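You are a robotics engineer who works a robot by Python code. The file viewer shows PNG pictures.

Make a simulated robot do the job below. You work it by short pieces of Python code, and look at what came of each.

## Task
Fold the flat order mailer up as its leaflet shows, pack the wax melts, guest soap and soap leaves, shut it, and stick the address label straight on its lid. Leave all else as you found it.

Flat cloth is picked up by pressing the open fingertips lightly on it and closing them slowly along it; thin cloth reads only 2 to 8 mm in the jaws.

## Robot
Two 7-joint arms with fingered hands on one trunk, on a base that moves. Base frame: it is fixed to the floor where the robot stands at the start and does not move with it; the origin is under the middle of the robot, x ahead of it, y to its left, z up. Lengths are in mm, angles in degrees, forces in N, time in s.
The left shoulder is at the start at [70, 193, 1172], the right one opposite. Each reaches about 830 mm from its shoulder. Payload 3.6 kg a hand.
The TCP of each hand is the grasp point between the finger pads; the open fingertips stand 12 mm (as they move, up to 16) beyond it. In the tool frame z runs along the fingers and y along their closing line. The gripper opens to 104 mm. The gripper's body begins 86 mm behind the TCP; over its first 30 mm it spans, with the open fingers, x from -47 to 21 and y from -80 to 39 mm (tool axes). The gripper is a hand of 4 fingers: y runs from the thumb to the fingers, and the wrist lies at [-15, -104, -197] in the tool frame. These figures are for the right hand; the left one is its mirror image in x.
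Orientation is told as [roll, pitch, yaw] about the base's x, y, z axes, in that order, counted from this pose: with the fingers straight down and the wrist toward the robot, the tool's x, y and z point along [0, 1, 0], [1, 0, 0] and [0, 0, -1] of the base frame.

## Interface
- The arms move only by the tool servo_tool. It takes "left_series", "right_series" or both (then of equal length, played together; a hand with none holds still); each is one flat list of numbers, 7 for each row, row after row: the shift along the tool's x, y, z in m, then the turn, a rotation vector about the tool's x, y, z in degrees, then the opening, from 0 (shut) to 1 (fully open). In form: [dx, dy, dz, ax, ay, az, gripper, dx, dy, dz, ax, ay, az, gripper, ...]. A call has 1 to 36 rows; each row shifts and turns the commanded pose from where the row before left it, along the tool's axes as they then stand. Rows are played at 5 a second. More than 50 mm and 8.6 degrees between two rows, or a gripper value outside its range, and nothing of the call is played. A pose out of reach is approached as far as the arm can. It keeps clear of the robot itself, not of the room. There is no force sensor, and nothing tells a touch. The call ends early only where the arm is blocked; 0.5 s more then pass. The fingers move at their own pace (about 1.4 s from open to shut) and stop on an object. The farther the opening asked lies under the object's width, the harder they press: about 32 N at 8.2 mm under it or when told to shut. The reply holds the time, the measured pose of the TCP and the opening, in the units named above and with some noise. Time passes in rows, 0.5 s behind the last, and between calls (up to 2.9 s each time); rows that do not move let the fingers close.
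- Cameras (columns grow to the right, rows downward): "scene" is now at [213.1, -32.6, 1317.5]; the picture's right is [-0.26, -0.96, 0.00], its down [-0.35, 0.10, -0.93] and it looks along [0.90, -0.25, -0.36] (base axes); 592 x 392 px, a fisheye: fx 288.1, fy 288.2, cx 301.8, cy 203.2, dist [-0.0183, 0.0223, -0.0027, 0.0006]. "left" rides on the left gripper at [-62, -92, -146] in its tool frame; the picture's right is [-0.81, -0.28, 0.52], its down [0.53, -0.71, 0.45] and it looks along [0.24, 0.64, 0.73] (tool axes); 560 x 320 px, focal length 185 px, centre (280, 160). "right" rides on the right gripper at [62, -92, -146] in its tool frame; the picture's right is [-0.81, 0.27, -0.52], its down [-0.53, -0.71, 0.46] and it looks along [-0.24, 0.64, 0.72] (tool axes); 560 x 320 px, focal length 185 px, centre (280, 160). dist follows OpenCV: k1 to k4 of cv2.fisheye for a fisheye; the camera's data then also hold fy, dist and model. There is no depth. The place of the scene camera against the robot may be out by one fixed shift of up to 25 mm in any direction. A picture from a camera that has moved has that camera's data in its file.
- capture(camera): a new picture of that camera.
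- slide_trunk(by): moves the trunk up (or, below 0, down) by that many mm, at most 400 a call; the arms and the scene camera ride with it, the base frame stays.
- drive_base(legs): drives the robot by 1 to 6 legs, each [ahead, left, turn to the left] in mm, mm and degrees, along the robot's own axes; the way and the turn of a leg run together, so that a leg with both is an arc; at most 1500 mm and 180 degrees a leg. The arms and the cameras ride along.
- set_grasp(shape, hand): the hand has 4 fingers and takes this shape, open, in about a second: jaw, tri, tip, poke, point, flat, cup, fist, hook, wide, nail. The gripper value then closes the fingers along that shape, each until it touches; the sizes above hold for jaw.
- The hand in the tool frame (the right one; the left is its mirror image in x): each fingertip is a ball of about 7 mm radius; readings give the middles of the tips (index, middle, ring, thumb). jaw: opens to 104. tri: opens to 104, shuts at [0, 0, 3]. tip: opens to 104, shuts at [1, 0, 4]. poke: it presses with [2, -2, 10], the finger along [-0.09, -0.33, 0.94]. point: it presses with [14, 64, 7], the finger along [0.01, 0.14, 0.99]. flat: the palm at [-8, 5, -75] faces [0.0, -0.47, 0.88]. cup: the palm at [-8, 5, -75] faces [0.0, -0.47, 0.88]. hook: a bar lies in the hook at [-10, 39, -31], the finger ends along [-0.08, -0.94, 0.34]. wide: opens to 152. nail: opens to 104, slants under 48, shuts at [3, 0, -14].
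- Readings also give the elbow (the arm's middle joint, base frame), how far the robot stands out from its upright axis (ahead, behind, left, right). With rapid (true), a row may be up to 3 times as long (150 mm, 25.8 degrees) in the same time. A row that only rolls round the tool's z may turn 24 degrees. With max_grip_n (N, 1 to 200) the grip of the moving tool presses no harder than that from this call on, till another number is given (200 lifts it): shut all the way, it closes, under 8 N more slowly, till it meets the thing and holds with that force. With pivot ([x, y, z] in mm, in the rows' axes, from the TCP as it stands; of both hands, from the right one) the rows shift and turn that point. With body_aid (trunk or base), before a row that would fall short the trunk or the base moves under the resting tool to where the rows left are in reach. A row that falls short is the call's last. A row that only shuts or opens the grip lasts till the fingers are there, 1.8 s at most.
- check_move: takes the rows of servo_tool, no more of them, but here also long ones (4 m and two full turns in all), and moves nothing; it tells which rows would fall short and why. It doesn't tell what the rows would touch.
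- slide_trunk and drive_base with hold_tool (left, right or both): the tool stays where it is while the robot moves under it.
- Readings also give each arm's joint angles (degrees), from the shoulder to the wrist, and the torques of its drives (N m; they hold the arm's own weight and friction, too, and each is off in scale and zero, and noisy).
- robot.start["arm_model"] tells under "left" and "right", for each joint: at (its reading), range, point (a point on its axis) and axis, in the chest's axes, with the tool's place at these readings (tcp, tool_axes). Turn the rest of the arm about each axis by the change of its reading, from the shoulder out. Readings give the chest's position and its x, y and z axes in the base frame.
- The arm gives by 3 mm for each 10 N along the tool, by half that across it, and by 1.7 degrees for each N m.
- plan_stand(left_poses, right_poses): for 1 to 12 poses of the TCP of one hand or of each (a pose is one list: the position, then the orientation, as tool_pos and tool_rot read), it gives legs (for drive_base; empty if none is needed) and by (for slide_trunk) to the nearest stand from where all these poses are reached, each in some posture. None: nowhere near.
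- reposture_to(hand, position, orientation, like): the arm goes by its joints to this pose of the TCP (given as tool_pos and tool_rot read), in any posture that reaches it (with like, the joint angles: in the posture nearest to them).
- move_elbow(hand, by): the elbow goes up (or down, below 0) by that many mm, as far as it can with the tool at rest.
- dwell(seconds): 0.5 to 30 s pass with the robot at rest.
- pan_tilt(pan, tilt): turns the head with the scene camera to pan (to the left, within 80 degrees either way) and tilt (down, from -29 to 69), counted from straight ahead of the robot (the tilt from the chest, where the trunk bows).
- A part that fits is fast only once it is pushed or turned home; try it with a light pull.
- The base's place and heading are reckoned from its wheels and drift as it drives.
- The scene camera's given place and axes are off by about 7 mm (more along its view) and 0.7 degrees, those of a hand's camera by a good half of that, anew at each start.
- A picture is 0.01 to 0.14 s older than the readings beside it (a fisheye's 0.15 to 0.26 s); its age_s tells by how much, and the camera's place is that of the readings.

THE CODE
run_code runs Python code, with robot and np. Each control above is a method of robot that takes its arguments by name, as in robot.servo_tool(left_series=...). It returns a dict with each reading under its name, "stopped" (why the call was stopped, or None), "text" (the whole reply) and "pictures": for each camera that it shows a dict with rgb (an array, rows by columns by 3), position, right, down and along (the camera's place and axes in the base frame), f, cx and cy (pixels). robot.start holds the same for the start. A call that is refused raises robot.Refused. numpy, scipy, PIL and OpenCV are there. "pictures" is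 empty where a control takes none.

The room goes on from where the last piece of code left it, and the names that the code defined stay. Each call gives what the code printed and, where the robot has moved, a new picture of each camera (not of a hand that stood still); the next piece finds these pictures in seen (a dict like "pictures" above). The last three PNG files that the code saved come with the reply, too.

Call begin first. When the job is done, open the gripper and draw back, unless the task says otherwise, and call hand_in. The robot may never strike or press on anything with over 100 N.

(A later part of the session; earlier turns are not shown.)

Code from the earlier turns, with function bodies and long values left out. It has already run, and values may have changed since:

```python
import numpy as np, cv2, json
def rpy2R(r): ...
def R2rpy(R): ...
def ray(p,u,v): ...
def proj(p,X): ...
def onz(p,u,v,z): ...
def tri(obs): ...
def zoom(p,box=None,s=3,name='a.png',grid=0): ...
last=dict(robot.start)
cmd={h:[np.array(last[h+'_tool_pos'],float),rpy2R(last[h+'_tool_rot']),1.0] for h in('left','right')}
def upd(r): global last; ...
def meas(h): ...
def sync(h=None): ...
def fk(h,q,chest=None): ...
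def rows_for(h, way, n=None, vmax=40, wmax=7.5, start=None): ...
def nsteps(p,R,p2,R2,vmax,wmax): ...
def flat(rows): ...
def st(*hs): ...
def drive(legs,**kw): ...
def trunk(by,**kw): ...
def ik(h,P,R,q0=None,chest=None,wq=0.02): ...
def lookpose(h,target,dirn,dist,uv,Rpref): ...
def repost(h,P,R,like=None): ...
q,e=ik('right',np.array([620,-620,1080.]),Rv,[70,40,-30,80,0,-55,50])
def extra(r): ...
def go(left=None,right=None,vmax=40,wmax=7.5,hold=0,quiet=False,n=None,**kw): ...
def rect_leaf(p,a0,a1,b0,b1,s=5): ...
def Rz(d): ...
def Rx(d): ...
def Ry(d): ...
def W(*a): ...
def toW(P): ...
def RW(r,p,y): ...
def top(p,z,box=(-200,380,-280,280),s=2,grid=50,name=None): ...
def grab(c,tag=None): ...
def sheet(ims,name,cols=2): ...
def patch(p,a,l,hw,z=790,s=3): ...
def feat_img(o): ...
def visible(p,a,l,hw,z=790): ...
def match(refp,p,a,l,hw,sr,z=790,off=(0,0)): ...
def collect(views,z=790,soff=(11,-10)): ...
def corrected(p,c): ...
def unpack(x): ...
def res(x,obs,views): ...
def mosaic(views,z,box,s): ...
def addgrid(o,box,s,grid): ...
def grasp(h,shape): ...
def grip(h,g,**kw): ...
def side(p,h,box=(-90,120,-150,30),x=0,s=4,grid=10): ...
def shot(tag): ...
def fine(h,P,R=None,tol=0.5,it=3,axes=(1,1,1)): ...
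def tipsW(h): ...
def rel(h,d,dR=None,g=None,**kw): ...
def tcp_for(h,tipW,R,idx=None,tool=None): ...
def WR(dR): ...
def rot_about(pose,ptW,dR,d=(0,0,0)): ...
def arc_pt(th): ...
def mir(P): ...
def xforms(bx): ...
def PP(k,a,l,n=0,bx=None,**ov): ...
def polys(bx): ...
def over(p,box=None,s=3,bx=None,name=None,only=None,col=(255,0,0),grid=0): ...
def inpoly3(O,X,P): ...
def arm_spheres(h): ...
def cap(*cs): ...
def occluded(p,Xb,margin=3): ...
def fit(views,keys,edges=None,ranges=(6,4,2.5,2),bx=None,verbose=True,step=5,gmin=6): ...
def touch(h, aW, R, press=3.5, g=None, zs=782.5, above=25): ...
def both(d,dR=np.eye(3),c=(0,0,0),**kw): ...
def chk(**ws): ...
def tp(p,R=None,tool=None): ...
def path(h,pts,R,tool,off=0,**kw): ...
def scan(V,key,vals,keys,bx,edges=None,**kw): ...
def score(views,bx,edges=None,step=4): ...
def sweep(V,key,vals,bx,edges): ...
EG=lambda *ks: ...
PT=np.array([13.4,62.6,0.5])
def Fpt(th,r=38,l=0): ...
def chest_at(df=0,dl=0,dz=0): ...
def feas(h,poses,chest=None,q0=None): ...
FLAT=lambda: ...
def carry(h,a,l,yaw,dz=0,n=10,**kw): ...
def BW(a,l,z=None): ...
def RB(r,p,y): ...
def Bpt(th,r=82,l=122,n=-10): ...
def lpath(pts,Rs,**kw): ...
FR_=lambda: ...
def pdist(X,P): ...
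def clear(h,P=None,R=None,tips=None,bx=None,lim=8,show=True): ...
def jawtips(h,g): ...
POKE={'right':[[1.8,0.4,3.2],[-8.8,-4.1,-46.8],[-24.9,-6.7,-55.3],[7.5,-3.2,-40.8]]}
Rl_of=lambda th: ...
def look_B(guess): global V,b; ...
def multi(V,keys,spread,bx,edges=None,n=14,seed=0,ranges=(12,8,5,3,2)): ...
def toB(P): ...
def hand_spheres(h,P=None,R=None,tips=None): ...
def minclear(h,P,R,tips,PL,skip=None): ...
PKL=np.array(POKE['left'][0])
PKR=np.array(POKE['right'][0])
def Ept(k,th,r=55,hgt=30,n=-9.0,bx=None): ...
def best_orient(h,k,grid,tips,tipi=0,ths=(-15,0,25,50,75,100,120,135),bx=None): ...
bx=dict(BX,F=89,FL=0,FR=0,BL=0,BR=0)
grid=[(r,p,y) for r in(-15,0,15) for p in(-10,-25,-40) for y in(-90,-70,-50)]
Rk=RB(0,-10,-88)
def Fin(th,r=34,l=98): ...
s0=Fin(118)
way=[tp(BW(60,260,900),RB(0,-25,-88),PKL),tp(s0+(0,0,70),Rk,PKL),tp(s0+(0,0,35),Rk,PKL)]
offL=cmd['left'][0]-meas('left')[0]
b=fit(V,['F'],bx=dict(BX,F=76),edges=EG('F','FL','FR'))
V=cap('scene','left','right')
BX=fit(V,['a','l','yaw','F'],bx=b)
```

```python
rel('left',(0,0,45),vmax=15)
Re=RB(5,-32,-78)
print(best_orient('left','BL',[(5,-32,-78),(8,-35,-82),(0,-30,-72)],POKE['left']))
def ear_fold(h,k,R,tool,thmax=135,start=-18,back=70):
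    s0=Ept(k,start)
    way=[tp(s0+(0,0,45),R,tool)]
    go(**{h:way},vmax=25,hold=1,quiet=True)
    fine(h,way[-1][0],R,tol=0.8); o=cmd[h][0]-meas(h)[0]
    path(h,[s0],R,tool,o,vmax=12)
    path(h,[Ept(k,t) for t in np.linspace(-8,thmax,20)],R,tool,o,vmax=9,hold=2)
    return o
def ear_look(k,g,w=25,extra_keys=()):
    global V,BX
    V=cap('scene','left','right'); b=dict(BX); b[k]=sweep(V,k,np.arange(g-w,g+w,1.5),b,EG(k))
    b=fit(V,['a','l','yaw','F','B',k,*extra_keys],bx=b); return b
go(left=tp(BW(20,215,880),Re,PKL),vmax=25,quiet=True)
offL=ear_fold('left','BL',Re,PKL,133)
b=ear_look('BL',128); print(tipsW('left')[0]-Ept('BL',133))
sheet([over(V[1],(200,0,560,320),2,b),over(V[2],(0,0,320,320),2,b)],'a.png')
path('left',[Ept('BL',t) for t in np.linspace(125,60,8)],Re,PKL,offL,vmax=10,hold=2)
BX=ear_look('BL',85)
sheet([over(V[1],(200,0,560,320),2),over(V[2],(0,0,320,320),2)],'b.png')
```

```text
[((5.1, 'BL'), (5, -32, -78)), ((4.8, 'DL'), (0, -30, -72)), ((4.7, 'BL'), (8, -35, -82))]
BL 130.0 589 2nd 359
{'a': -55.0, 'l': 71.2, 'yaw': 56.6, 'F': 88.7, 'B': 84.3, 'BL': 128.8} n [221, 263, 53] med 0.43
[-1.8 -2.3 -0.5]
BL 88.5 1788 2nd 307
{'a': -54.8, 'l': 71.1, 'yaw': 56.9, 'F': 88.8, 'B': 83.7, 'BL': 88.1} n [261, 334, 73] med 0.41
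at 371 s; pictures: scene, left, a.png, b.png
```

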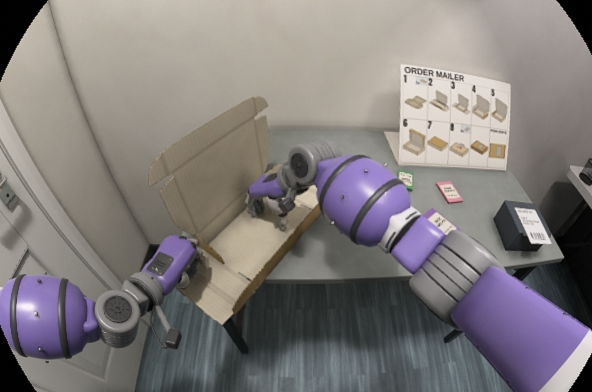

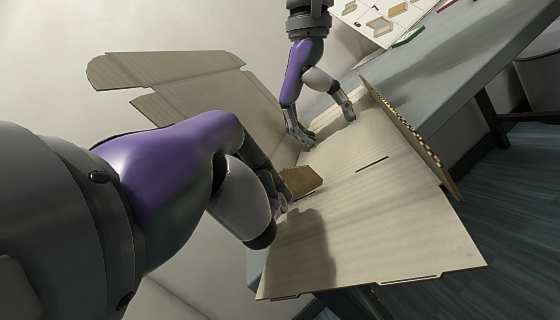

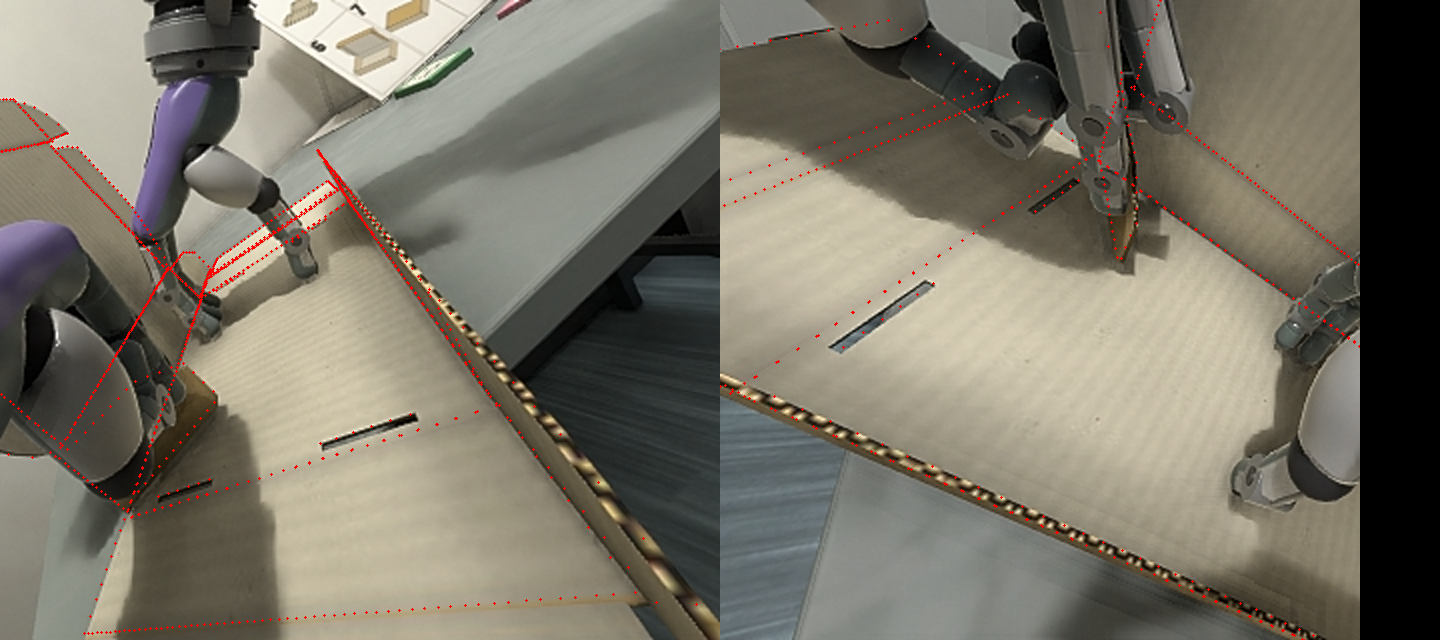

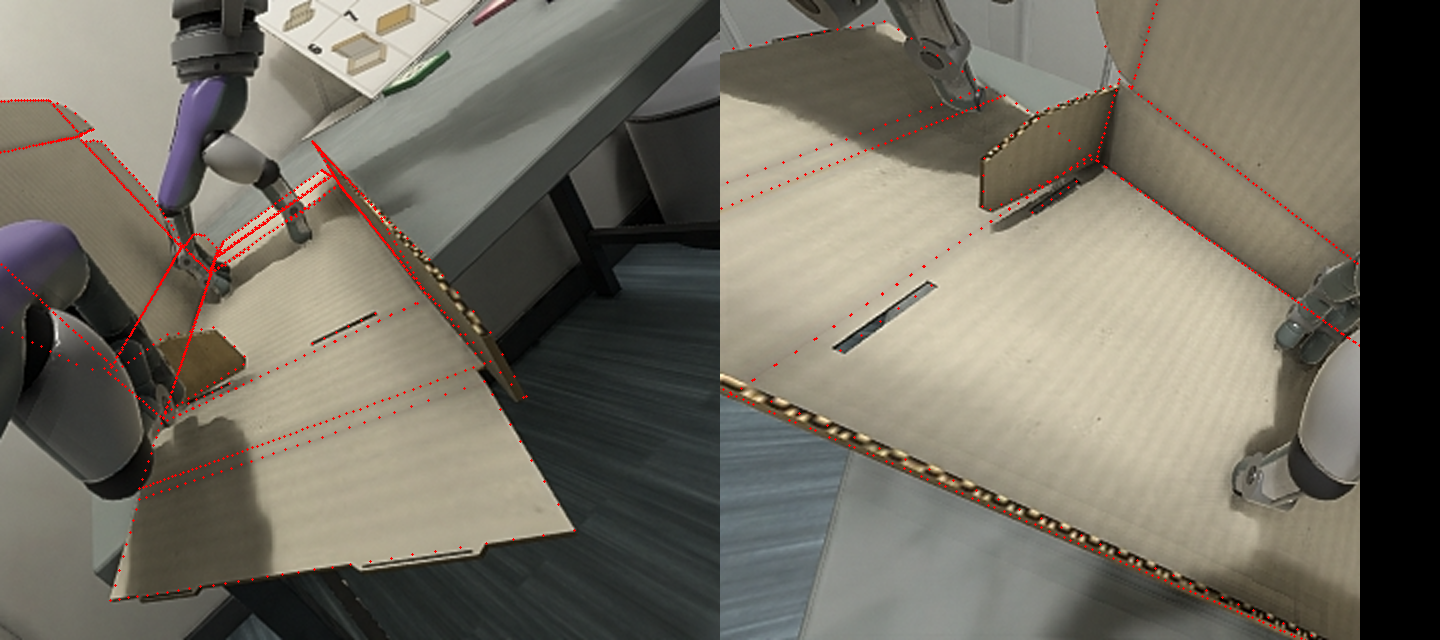

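```python
rel('left',(0,0,45),vmax=15)
Re2=RB(0,-36,-85)
print(best_orient('left','FL',[(0,-36,-85)],POKE['left']))
offL=ear_fold('left','FL',Re2,PKL,135)
b=ear_look('FL',128); print(tipsW('left')[0]-Ept('FL',135))
path('left',[Ept('FL',t) for t in np.linspace(125,60,8)],Re2,PKL,offL,vmax=10,hold=2)
path('left',[Ept('FL',60)+(0,0,45)],Re2,PKL,offL,vmax=15,hold=2)
BX=ear_look('FL',85,extra_keys=('BL',))
sheet([over(V[1],(200,0,560,320),2),over(V[2],(0,0,320,320),2)],'b.png')
```

```text
[((7.1, 'FL'), (0, -36, -85))]
FL 137.5 1214 2nd 980
{'a': -53.3, 'l': 69.6, 'yaw': 56.7, 'F': 91.8, 'B': 83.4, 'FL': 135.0} n [210, 188, 67] med 0.34
[-0.7  0.5 -0.6]
FL 94.5 1939 2nd 1110
{'a': -54.6, 'l': 70.5, 'yaw': 56.5, 'F': 92.7, 'B': 83.2, 'FL': 96.7, 'BL': 87.7} n [230, 194, 114] med 0.37
at 385 s; pictures: scene, left, b.png
```

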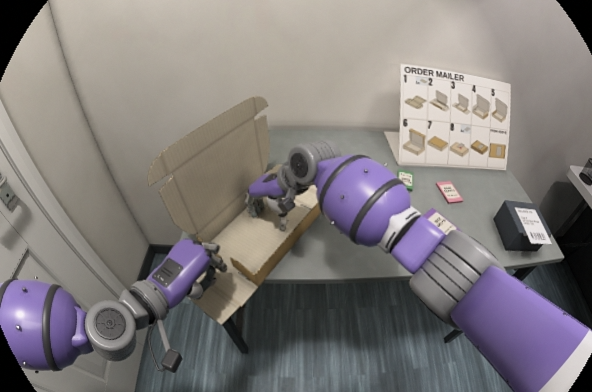

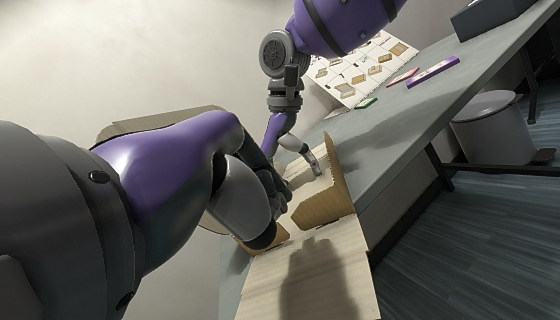

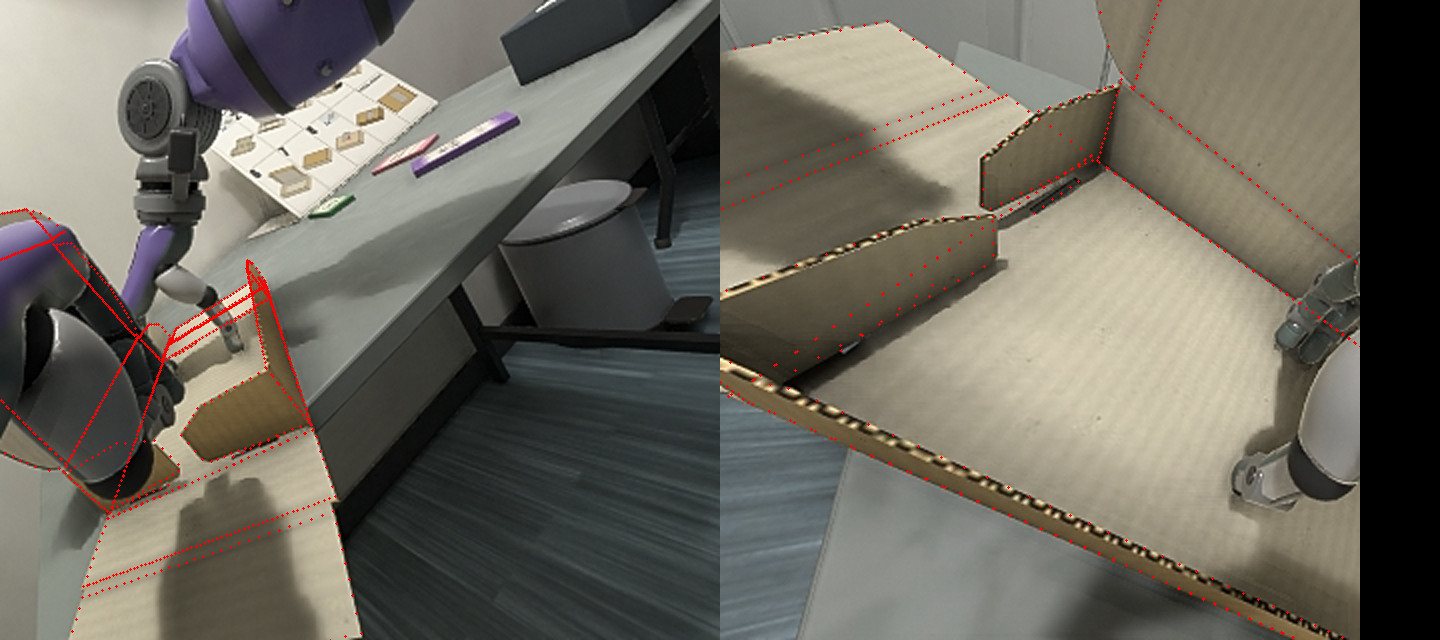

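```python
go(left=(W(-260,330,980),RW(0,-15,-30),None),vmax=30,quiet=True)
rel('right',(0,0,20),vmax=8)
Rg=RB(0,0,0); gp=PP('F',-78.5-30,8,-1)
go(right=[(W(BW(-5,-20,870)),None,0.3),(W(gp+(0,0,55)),Rg,0.3)],vmax=20,hold=2,quiet=True)
V=cap('scene','left','right'); BX=fit(V,['a','l','yaw','F','B','lid','FL','BL']); gp=PP('F',-78.5-30,8,-1)
poses=[rot_about((W(gp),Rg),(BX['a'],BX['l'],0),Rz(dy),(5,-60,0)) for dy in(0,-40,-80,-120)]
print(feas('right',poses)); chk(right=[(*p_,None) for p_ in poses])
```

```text
{'a': -54.8, 'l': 71.6, 'yaw': 56.6, 'F': 92.1, 'B': 84.7, 'lid': 0.6, 'FL': 94.7, 'BL': 86.6} n [305, 392, 259] med 0.25
[(0.0, [69, 24, -48, 89, 54, -66, -15]), (0.0, [58, 11, -47, 101, 11, -82, 33]), (0.0, [61, -10, -50, 82, -16, -99, 68]), (12.4, [96, -22, -89, 36, 40, -97, 123])]
right hand would fall short: row 4 (row 4: joint 2 at its end (1 is at the shoulder); short by 8.0 mm and 6.0 degrees; the last pose is in reach with the trunk moved by -200.0 mm; with body_aid the robot looks for a place from which the rows are in reach)
right fingertips at the last pose, as now bent (base frame): [[693.0, -15.0, 809.0], [676.0, -19.0, 810.0], [661.0, -23.0, 814.0], [675.0, 29.0, 810.0]]
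at 391 s; pictures: scene, right, left
```

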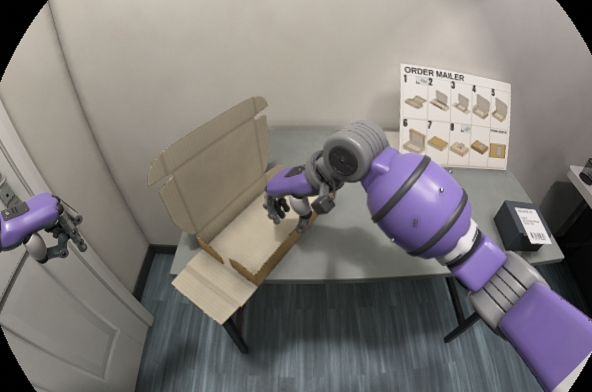

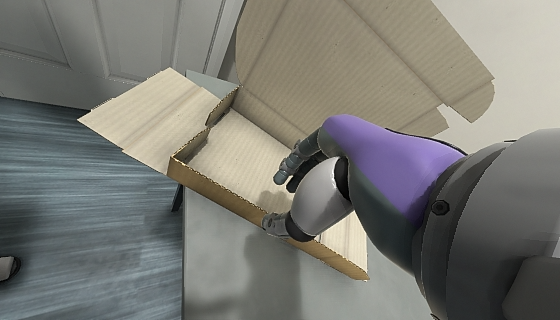

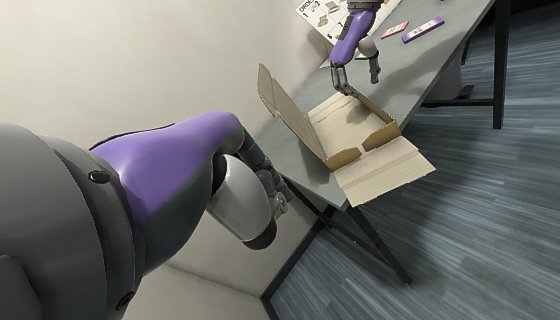

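```python
def pinchF(h,lofs=None,depth=30,force=20):
    lofs=(8 if h=='right' else -8) if lofs is None else lofs
    Rg=RB(0,0,0); gp=PP('F',-78.5-depth,lofs,-1)
    go(**{h:(W(gp+(0,0,45)),Rg,0.3)},vmax=25,hold=2,quiet=True)
    fine(h,W(gp+(0,0,40)),Rg,tol=0.7)
    rel(h,(0,0,-40),vmax=10,hold=1); fine(h,W(gp),Rg,tol=0.7)
    grip(h,0.0,max_grip_n=force,hold=2)
pinchF('right')
carry('right',-52,15,57,dz=1,n=6,vmax=10)
carry('right',-50,10,-2,dz=1.5,n=14,vmax=10,wmax=3)
go(right=(None,None,0.3),hold=3,quiet=True); rel('right',(0,0,70),vmax=15)
go(right=(W(-200,-200,960),RW(0,-10,20),None),vmax=30,quiet=True)
V=cap('scene','left','right')
BX=multi(V,['a','l','yaw','F','B'],[12,12,6,3,2],BX,n=10)
over(V[0],(150,60,450,330),3,name='a.png')
```

```text
right [ 631.6 -119.5  811.3] [ 0.3 -0.2 44.8] err [ 0.9  0.2 -0.5] 0.4 w 0.0 q [70, 24, -50, 89, 56, -65, -15]
right [615.7 -47.7 814.2] [  0.1  -0.4 -13.9] err [-2.2  0.7  2.4] 0.3 w 0.0 q [60, 4, -52, 97, -2, -91, 53]
score 33252
{'a': -55.0, 'l': -0.4, 'yaw': -9.6, 'F': 92.2, 'B': 83.4} n [425, 434, 382] med 0.29
at 412 s; pictures: scene, right, a.png
```

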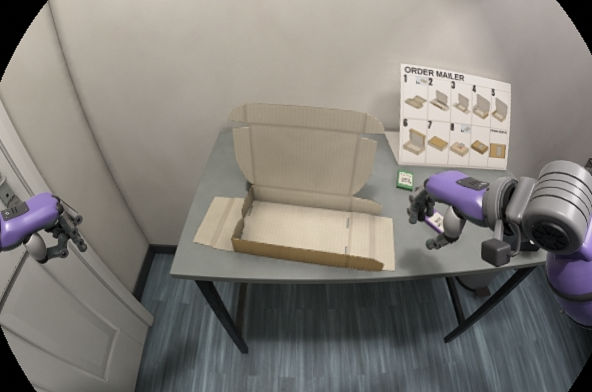

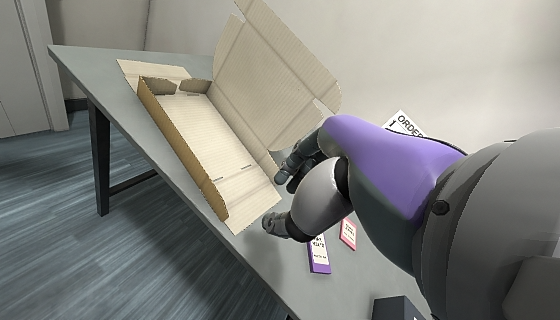

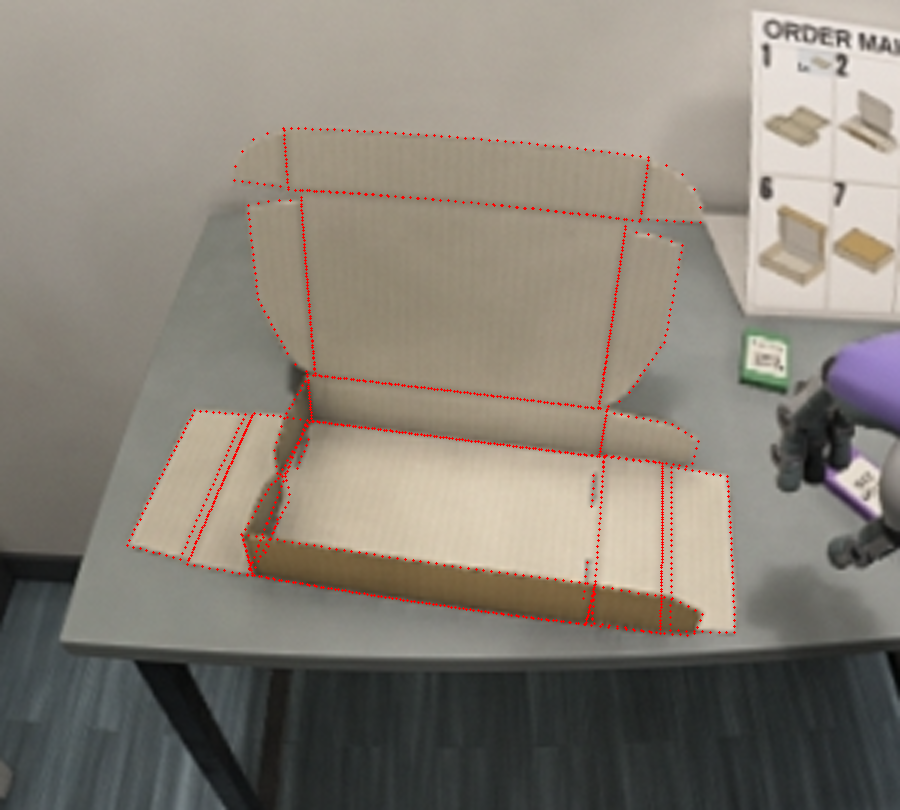

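```python
drive([[0,100,0]])
upd(robot.pan_tilt(pan=-8,tilt=45))
grasp('left','jaw')
V=cap('scene','left','right'); BX=fit(V,['a','l','yaw','F','B'],ranges=(8,5,3,2))
Rg=RB(0,0,0); gp=PP('F',-78.5-30,-8,-1)
go(right=(W(-220,-260,960),RW(0,-15,25),None),quiet=True)
poses=[rot_about((W(gp),Rg),(BX['a'],BX['l'],0),Rz(dy),(5,0,0)) for dy in(0,-25,-50)]
chk(left=[(W(gp+(0,0,60)),Rg,None)]+[(*p_,None) for p_ in poses])
go(left=(W(gp+(-30,40,110)),Rg,0.3),vmax=30)
pinchF('left')
carry('left',-50,0,-60,dz=1.5,n=14,vmax=10,wmax=3)
go(left=(None,None,0.3),hold=3,quiet=True); rel('left',(0,0,70),vmax=15)
V=cap('scene','left','right')
BX=multi(V,['a','l','yaw','F','B'],[12,12,6,3,2],BX,n=10)
over(V[0],(150,60,450,330),3,name='a.png')
```

```text
base [130.2, 119.0, -13.3] [503.0, 260.0, 539.0, 518.0]
{'a': -55.0, 'l': -1.3, 'yaw': -9.6, 'F': 92.0, 'B': 83.7} n [391, 400, 316] med 0.27
every row is in reach
NOTE: left hand out of reach, approached as far as the arm can: row 13 (row 13: joint 1, 2 at its end (1 is at the shoulder); short by 16.0 mm and 1.0 degrees)
left [587.5  27.8 928.6] [ -0.3  -1.8 -24.7] err [0. 0. 0.] 0.0 w 35.3 q [-67, 147, 83, 125, 43, -80, 87]
right [ 468.3 -301.2  959.3] [  0.2 -15.1  12.4] err [-0.1  0.6 -0.7] 0.3 w 30.4 q [-2, 62, 35, 127, 78, -55, -8]
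Traceback (most recent call last):
  File "code65", line 10, in <module>
    go(left=(W(gp+(-30,40,110)),Rg,0.3),vmax=30)
    ~~^^^^^^^^^^^^^^^^^^^^^^^^^^^^^^^^^^^^^^^^^^
  File "code10", line 28, in go
    st(); raise RuntimeError('move ended early')
          ^^^^^^^^^^^^^^^^^^^^^^^^^^^^^^^^^^^^^^
RuntimeError: move ended early
at 421 s; pictures: scene, right, left
```

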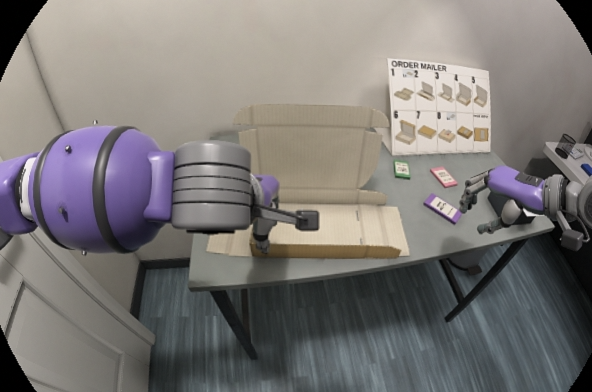

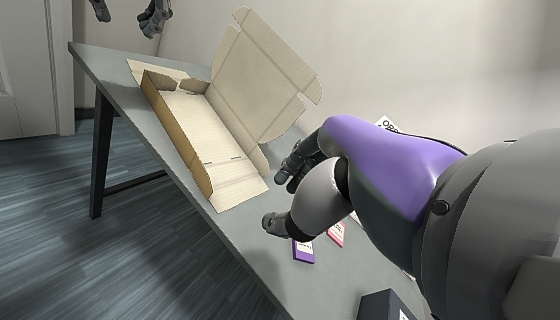

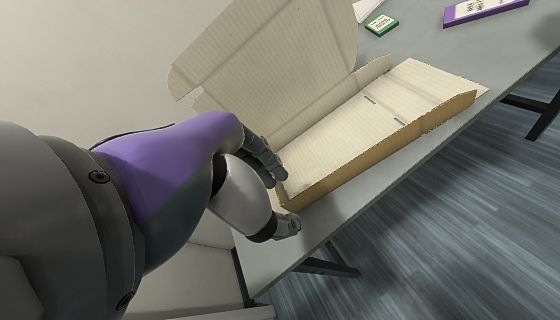

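```python
sync()
go(left=(W(-270,280,990),RW(0,-10,-25),None),vmax=30)
P_,R_=W(-250,250,980),RW(0,-5,-15)
q,e=ik('left',P_,R_,[55,40,-40,120,20,-85,45]); print(q,e)
repost('left',P_,R_,q)
```

```text
NOTE: left hand out of reach, approached as far as the arm can: row 4 (row 4: joint 4 at its end (1 is at the shoulder); short by 4.0 mm and 0.0 degrees)
left [562.6 127.5 957.9] [ -0.4  -5.5 -30.5] err [0. 0. 0.] 0.0 w 33.1 q [-48, 124, 66, 144, 41, -66, 84]
right [ 468.2 -301.4  959.3] [  0.2 -15.1  12.4] err [-0.1 -0.2  0. ] 0.0 w 30.4 q [-2, 61, 36, 127, 78, -55, -8]
Traceback (most recent call last):
  File "code66", line 3, in <module>
    go(left=(W(-270,280,990),RW(0,-10,-25),None),vmax=30)
    ~~^^^^^^^^^^^^^^^^^^^^^^^^^^^^^^^^^^^^^^^^^^^^^^^^^^^
  File "code10", line 28, in go
    st(); raise RuntimeError('move ended early')
          ^^^^^^^^^^^^^^^^^^^^^^^^^^^^^^^^^^^^^^
RuntimeError: move ended early
at 423 s; pictures: scene, left
```

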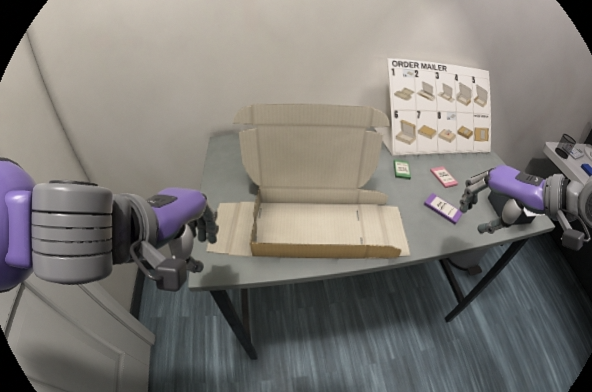

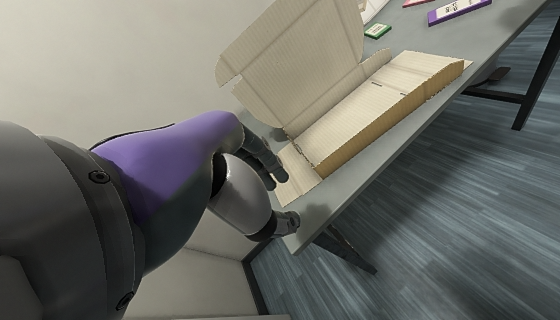

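```python
sync()
P_,R_=W(-170,300,960),RW(0,0,-10)
q,e=ik('left',P_,R_,[60,35,-45,110,20,-85,45]); print(q,e)
repost('left',P_,R_,q)
P_,R_=W(-200,-240,960),RW(0,-10,20)
q,e=ik('right',P_,R_,[60,45,-45,110,40,-70,30]); print(q,e)
repost('right',P_,R_,q)
```

```text
[ 58.7  58.1 -23.8 130.6  51.1 -87.1  38.4] 0.009727246851869927
left [636.8 234.9 959.3] [  0.2   0.2 -22.5] err [0. 0. 0.] 0.0 w 33.1 q [59, 57, -24, 130, 51, -88, 38]
[ 65.7  97.4 -50.2 128.3  70.  -32.1  23.3] 0.02247945447658526
right [ 493.6 -287.9  960. ] [ 0.1 -9.9  7.5] err [0. 0. 0.] 0.0 w 30.4 q [60, 98, -44, 128, 71, -32, 24]
at 429 s; pictures: scene, right, left
```

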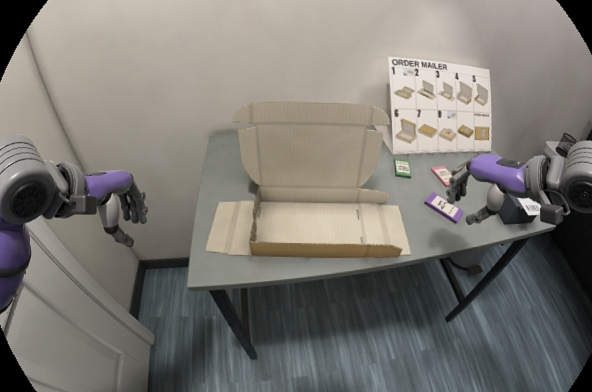

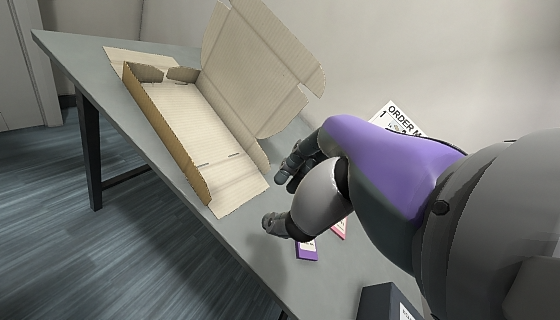

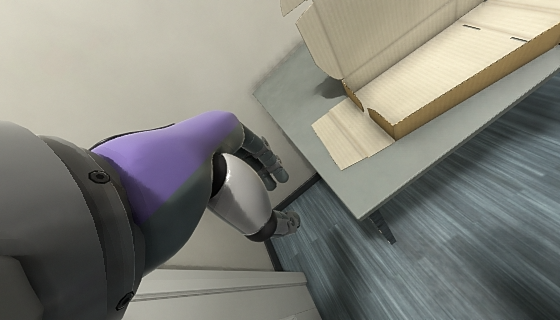

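```python
V=cap('scene','left','right'); BX=fit(V,['a','l','yaw','F','B'])
Rg=RB(0,0,0); gp=PP('F',-78.5-30,-8,-1)
go(left=(W(gp+(-10,20,80)),Rg,0.3),vmax=30)
pinchF('left')
carry('left',-50,0,-60,dz=1.5,n=14,vmax=10,wmax=3)
go(left=(None,None,0.3),hold=3,quiet=True); rel('left',(0,0,70),vmax=15)
V=cap('scene','left','right')
BX=multi(V,['a','l','yaw','F','B'],[12,12,6,3,2],BX,n=10)
over(V[0],(150,60,450,330),3,name='a.png')
```

```text
{'a': -54.6, 'l': -1.4, 'yaw': -9.7, 'F': 91.9, 'B': 83.7} n [436, 228, 402] med 0.26
left [607.  -41.6 894.8] [  0.    0.1 -21.8] err [ 2.7 -0.7  2.5] 0.3 w 33.1 q [76, 12, -58, 109, 18, -99, 55]
left [661.6 -12.3 810. ] [  0.2  -0.2 -73. ] err [ 1.2 -0.7  0.7] 0.5 w 0.0 q [80, 26, -64, 87, 61, -58, -9]
score 26080
{'a': -46.6, 'l': 7.0, 'yaw': -55.5, 'F': 91.9, 'B': 83.4} n [320, 251, 390] med 0.47
at 449 s; pictures: scene, left, a.png
```

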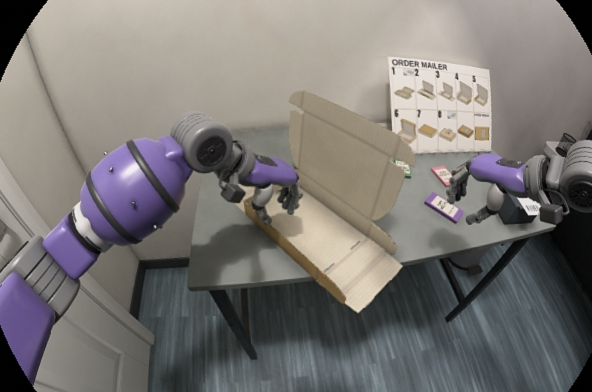

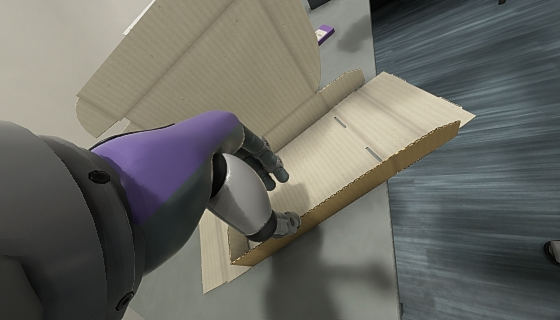

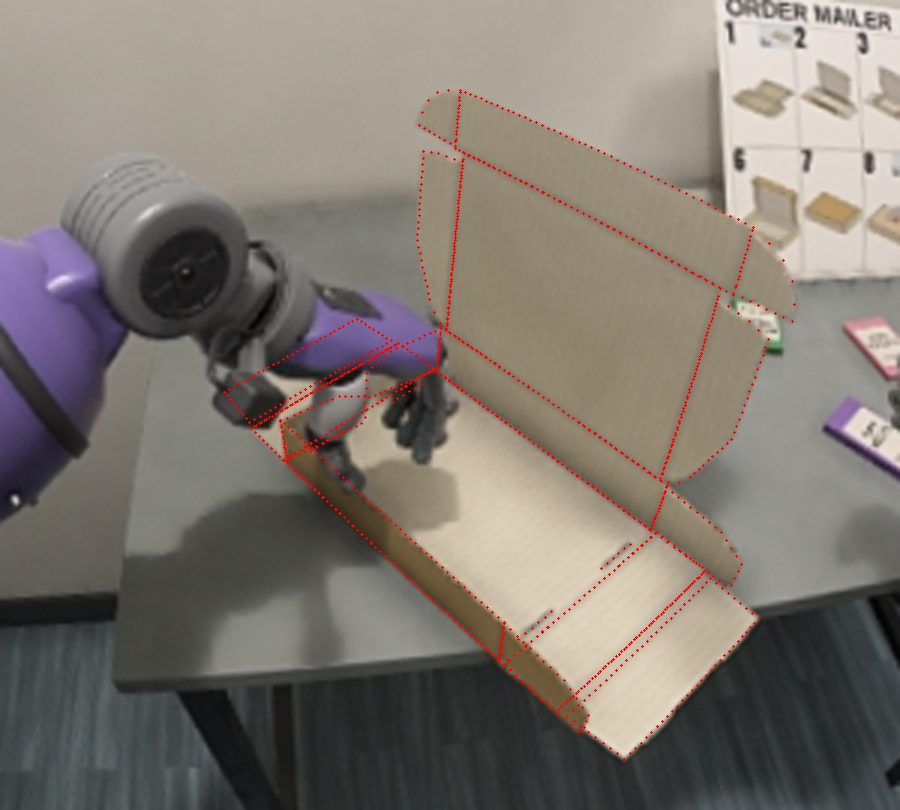

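```python
go(left=(W(BW(0,25,870)),RB(0,0,0),0.6),hold=2,quiet=True)
touch('left',BW(0,25)[:2],RB(0,0,0),7,above=30)
grasp('right','poke')
V=cap('scene','left','right'); BX=fit(V,['a','l','yaw','F','B','lid','BR','FR'])
Re=RB(-5,-32,78); Re2=RB(0,-36,85)
print(best_orient('right','BR',[(-5,-32,78)],POKE['right']))
assert chk(right=[tp(BW(60,-230,890),Re,PKR)]+[tp(Ept('BR',t),Re,PKR) for t in(-18,45,90,135)]+[tp(Ept('FR',t),Re2,PKR) for t in(-18,45,90,135)])
go(right=tp(BW(70,-230,890),Re,PKR),vmax=25)
offR=ear_fold('right','BR',Re,PKR,134)
b=ear_look('BR',128); print(tipsW('right')[0]-Ept('BR',134))
path('right',[Ept('BR',t) for t in np.linspace(125,60,8)],Re,PKR,offR,vmax=10,hold=2)
BX=ear_look('BR',85)
sheet([over(V[1],(240,0,560,320),2),over(V[2],(0,0,320,320),2)],'b.png')
```

```text
left touch [-24.8  21.2 793.4] tips z [789.7 790.6 793.8 790.3]
{'a': -48.1, 'l': 7.1, 'yaw': -55.2, 'F': 92.7, 'B': 83.6, 'lid': 0.3, 'BR': 1.5, 'FR': -2.0} n [322, 92, 359] med 0.46
[((4.4, 'BR'), (-5, -32, 78))]
every row is in reach
right [ 504.1 -230.8  892.2] [ -5.3 -32.   10.7] err [-1.7  1.2 -0.4] 0.3 w 0.4 q [67, 90, -79, 133, -38, -29, 107]
BR 131.5 885 2nd 334
{'a': -46.1, 'l': 6.1, 'yaw': -55.3, 'F': 90.5, 'B': 84.9, 'BR': 130.7} n [246, 76, 230] med 0.5
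[ 0.1  0.6 -0.8]
BR 88.5 2296 2nd 539
{'a': -47.0, 'l': 6.8, 'yaw': -55.3, 'F': 91.6, 'B': 84.3, 'BR': 87.7} n [300, 104, 306] med 0.48
at 467 s; pictures: scene, right, left, b.png
```

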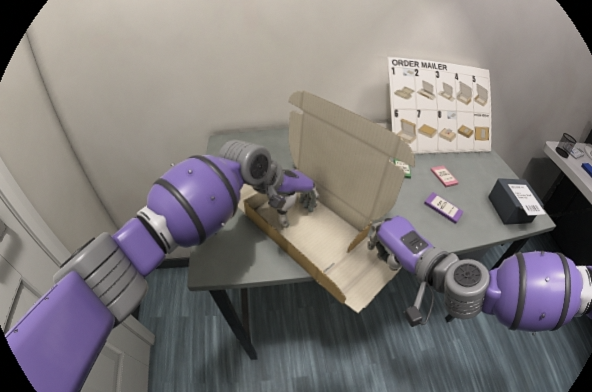

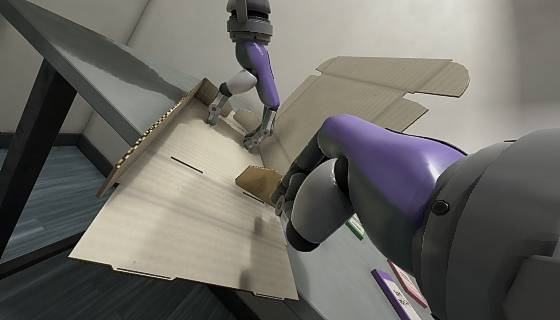

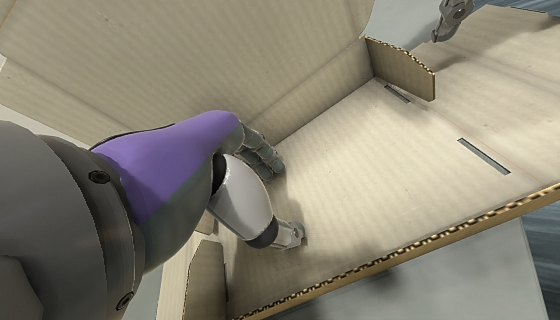

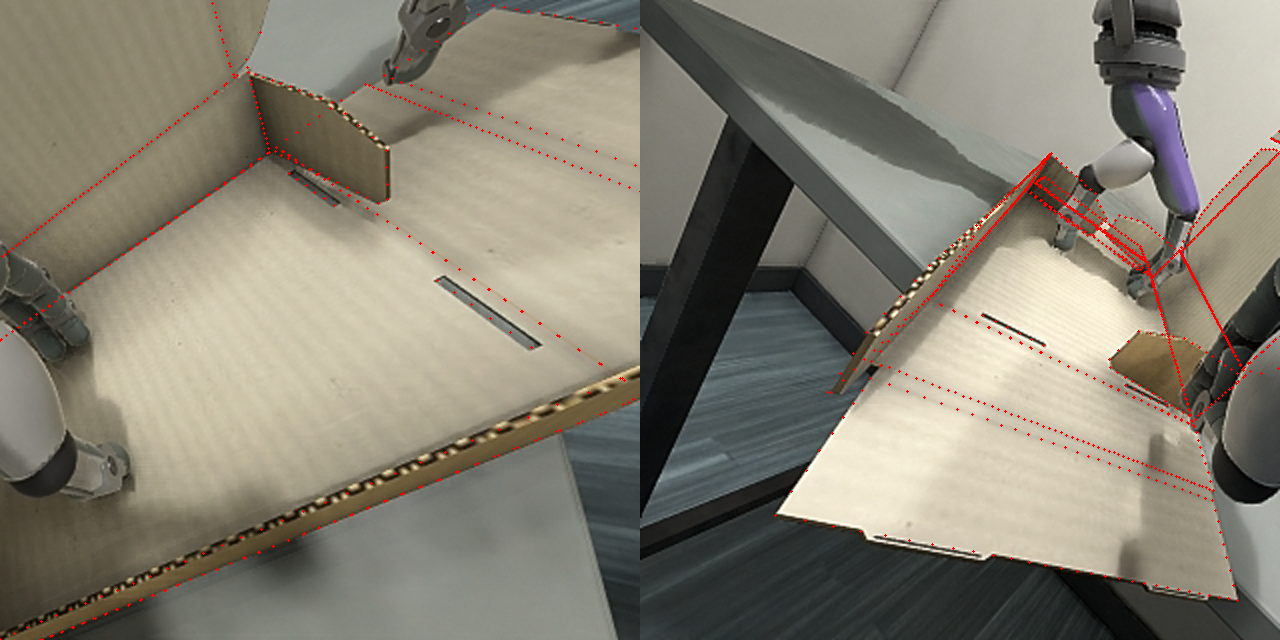

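```python
rel('right',(0,0,45),vmax=15)
offR=ear_fold('right','FR',Re2,PKR,132)
b=ear_look('FR',128); print(tipsW('right')[0]-Ept('FR',132))
path('right',[Ept('FR',t) for t in np.linspace(125,60,8)],Re2,PKR,offR,vmax=10,hold=2)
path('right',[Ept('FR',60)+(0,0,45)],Re2,PKR,offR,vmax=15,hold=2)
BX=ear_look('FR',85,extra_keys=('BR',))
sheet([over(V[1],(240,0,560,320),2),over(V[2],(0,0,320,320),2)],'b.png')
```

```text
FR 133.0 1902 2nd 327
{'a': -46.6, 'l': 6.2, 'yaw': -55.8, 'F': 91.3, 'B': 84.9, 'FR': 133.2} n [231, 92, 186] med 0.49
[ 1.   0.2 -0.4]
FR 91.5 2794 2nd 1030
{'a': -47.0, 'l': 6.8, 'yaw': -55.6, 'F': 92.0, 'B': 84.3, 'FR': 91.5, 'BR': 87.5} n [253, 135, 180] med 0.49
at 481 s; pictures: scene, right, b.png
```

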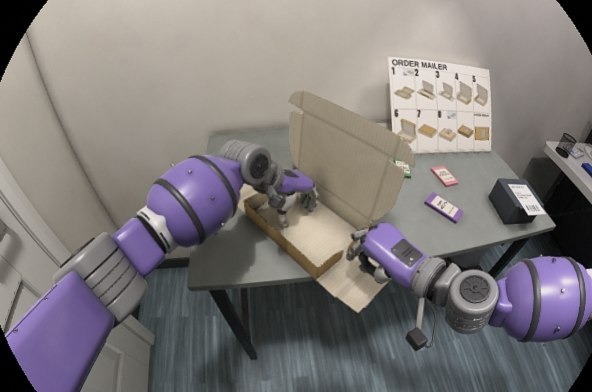

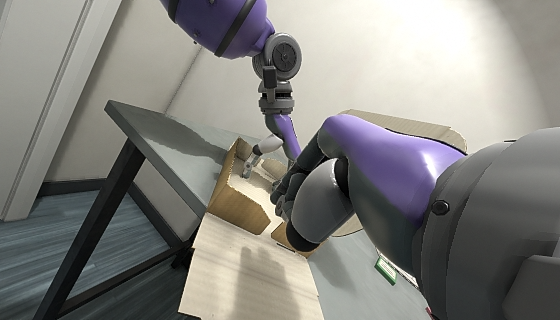

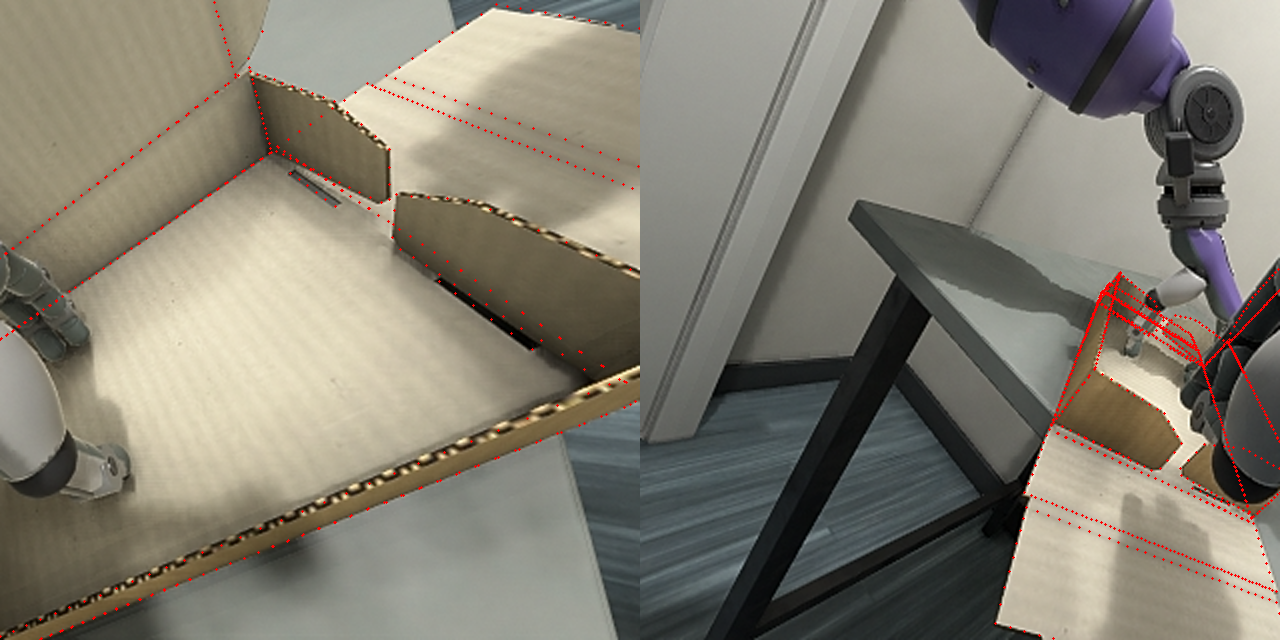

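```python
go(right=tp(BW(-10,-255,880),RB(0,-42,90),PKR),vmax=25)
grasp('right','point')
Rp=RB(0,-45,90)
def Opt(s_,th,r=84,a=-10,n=-10.0,S=0,I=0):
    sg=1 if s_=='L' else -1
    return PP('I'+s_,a,sg*(121.5+r),n,**{'O'+s_:th,'S'+s_:S,'I'+s_:I})
s1=BW(-10,-255,760); s0=Opt('R',0,n=-22)
way=[tp(s1+(0,0,90),Rp,PT),tp(s1,Rp,PT)]
assert chk(right=way+[tp(s0,Rp,PT)]+[tp(Opt('R',t),Rp,PT) for t in(30,60,90,110)])
go(right=way,vmax=25,hold=1)
fine('right',way[-1][0],Rp,tol=0.8); offR=cmd['right'][0]-meas('right')[0]
path('right',[s0],Rp,PT,offR,vmax=12)
path('right',[Opt('R',t,r=84-t*0.05) for t in np.arange(0,81,5.)],Rp,PT,offR,vmax=9,hold=2)
SIDE=lambda s_:{'O'+s_:[0,2],'I'+s_:[0,1,2]}
def side_look(s_,g,spread=(8,8,8),n=10):
    global V
    V=cap('scene','left','right'); ks=['O'+s_,'S'+s_,'I'+s_]
    b=fit(V,['a','l','yaw'],EG('F','T','TL','TR','DL','DR'),verbose=False)
    b.update(zip(ks,g)); b=multi(V,ks,spread,b,SIDE(s_),n=n,ranges=(10,6,4,2))
    print('box',[round(b[k],1) for k in('a','l','yaw')]); return b
b=side_look('R',(70,8,8)); print(toB(tipsW('right')[0]))
sheet([over(V[1],(240,0,560,320),2,b),over(V[2],(0,0,320,320),2,b)],'b.png')
```

```text
right [ 452.8 -166.5  881.9] [ -0.3 -42.1  22.5] err [-0.1  0.6 -0.2] 0.4 w 0.4 q [51, 91, -79, 132, -93, -34, 149]
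every row is in reach
right [ 417.8 -193.5  716.2] [ -0.2 -44.9  22.1] err [-0.3  0.2  0.1] 0.2 w 96.0 q [45, 70, -91, 96, -115, -55, 164]
score 2490
{'OR': 73.7, 'SR': 15.8, 'IR': -0.1} n [62, 4, 31] med 0.27
box [-48.0, 5.9, -55.1]
[ -11.3 -147.    78.6]
at 492 s; pictures: scene, right, b.png
```

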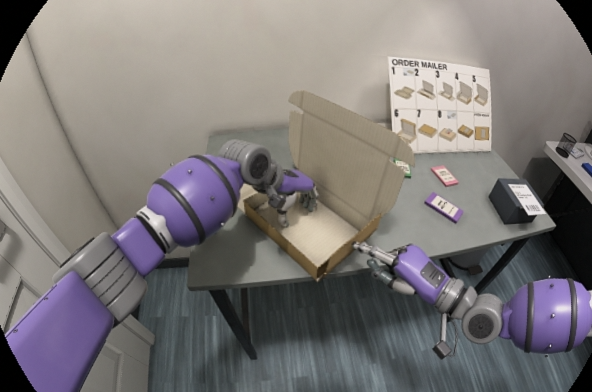

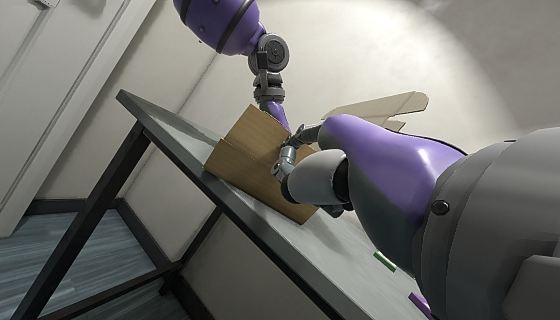

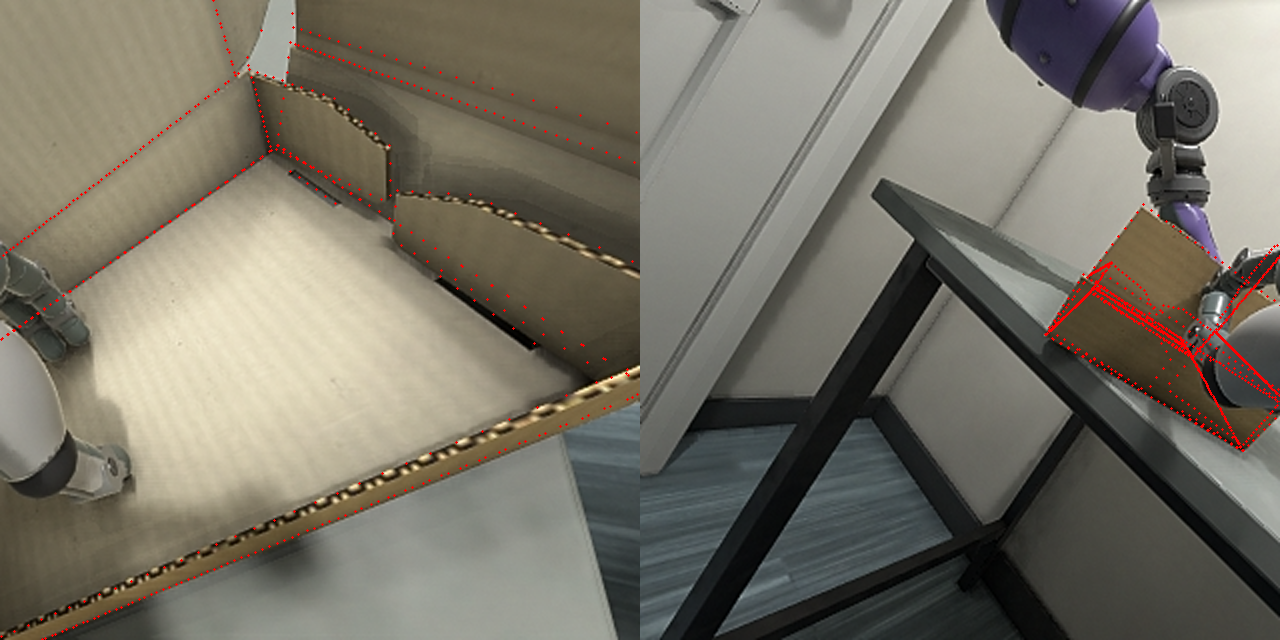

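```python
path('right',[Opt('R',t,r=80) for t in (85,90,95,99)],Rp,PT,offR,vmax=6,hold=4)
b=side_look('R',(90,10,8),n=6); print(toB(tipsW('right')[0])); st('right')
sheet([over(V[1],(240,0,560,320),2,b),over(V[2],(0,0,320,320),2,b)],'a.png')
path('right',[Opt('R',t,r=82) for t in np.arange(90,39,-10.)]+[Opt('R',40,r=82)+Rz(BX['yaw'])@np.array([0,-35,0])],Rp,PT,offR,vmax=10,hold=3)
b=side_look('R',(55,0,0),(8,3,3),n=6); BX=fit(V,['a','l','yaw','F','B','FR','BR','OR','SR'],bx=b)
sheet([over(V[1],(240,0,560,320),2),over(V[2],(0,0,320,320),2)],'b.png')
```

```text
score 2675
{'OR': 93.9, 'SR': 5.6, 'IR': 6.9} n [59, 9, 34] med 0.3
box [-48.1, 6.3, -55.4]
[ -11.8 -119.3   81.8]
right [ 543.4 -141.8  819.1] [ -0.4 -45.   22.2] err [-1.3  1.   0.2] 0.3 w 0.0 q [58, 69, -80, 113, -91, -30, 146]
score 2765
{'OR': 59.7, 'SR': 8.9, 'IR': -8.8} n [62, 4, 32] med 0.27
box [-48.0, 6.6, -55.4]
{'a': -46.8, 'l': 6.9, 'yaw': -55.6, 'F': 91.7, 'B': 84.4, 'FR': 91.5, 'BR': 88.2, 'OR': 58.7, 'SR': 9.4} n [322, 122, 135] med 0.29
at 498 s; pictures: scene, right, a.png, b.png
```

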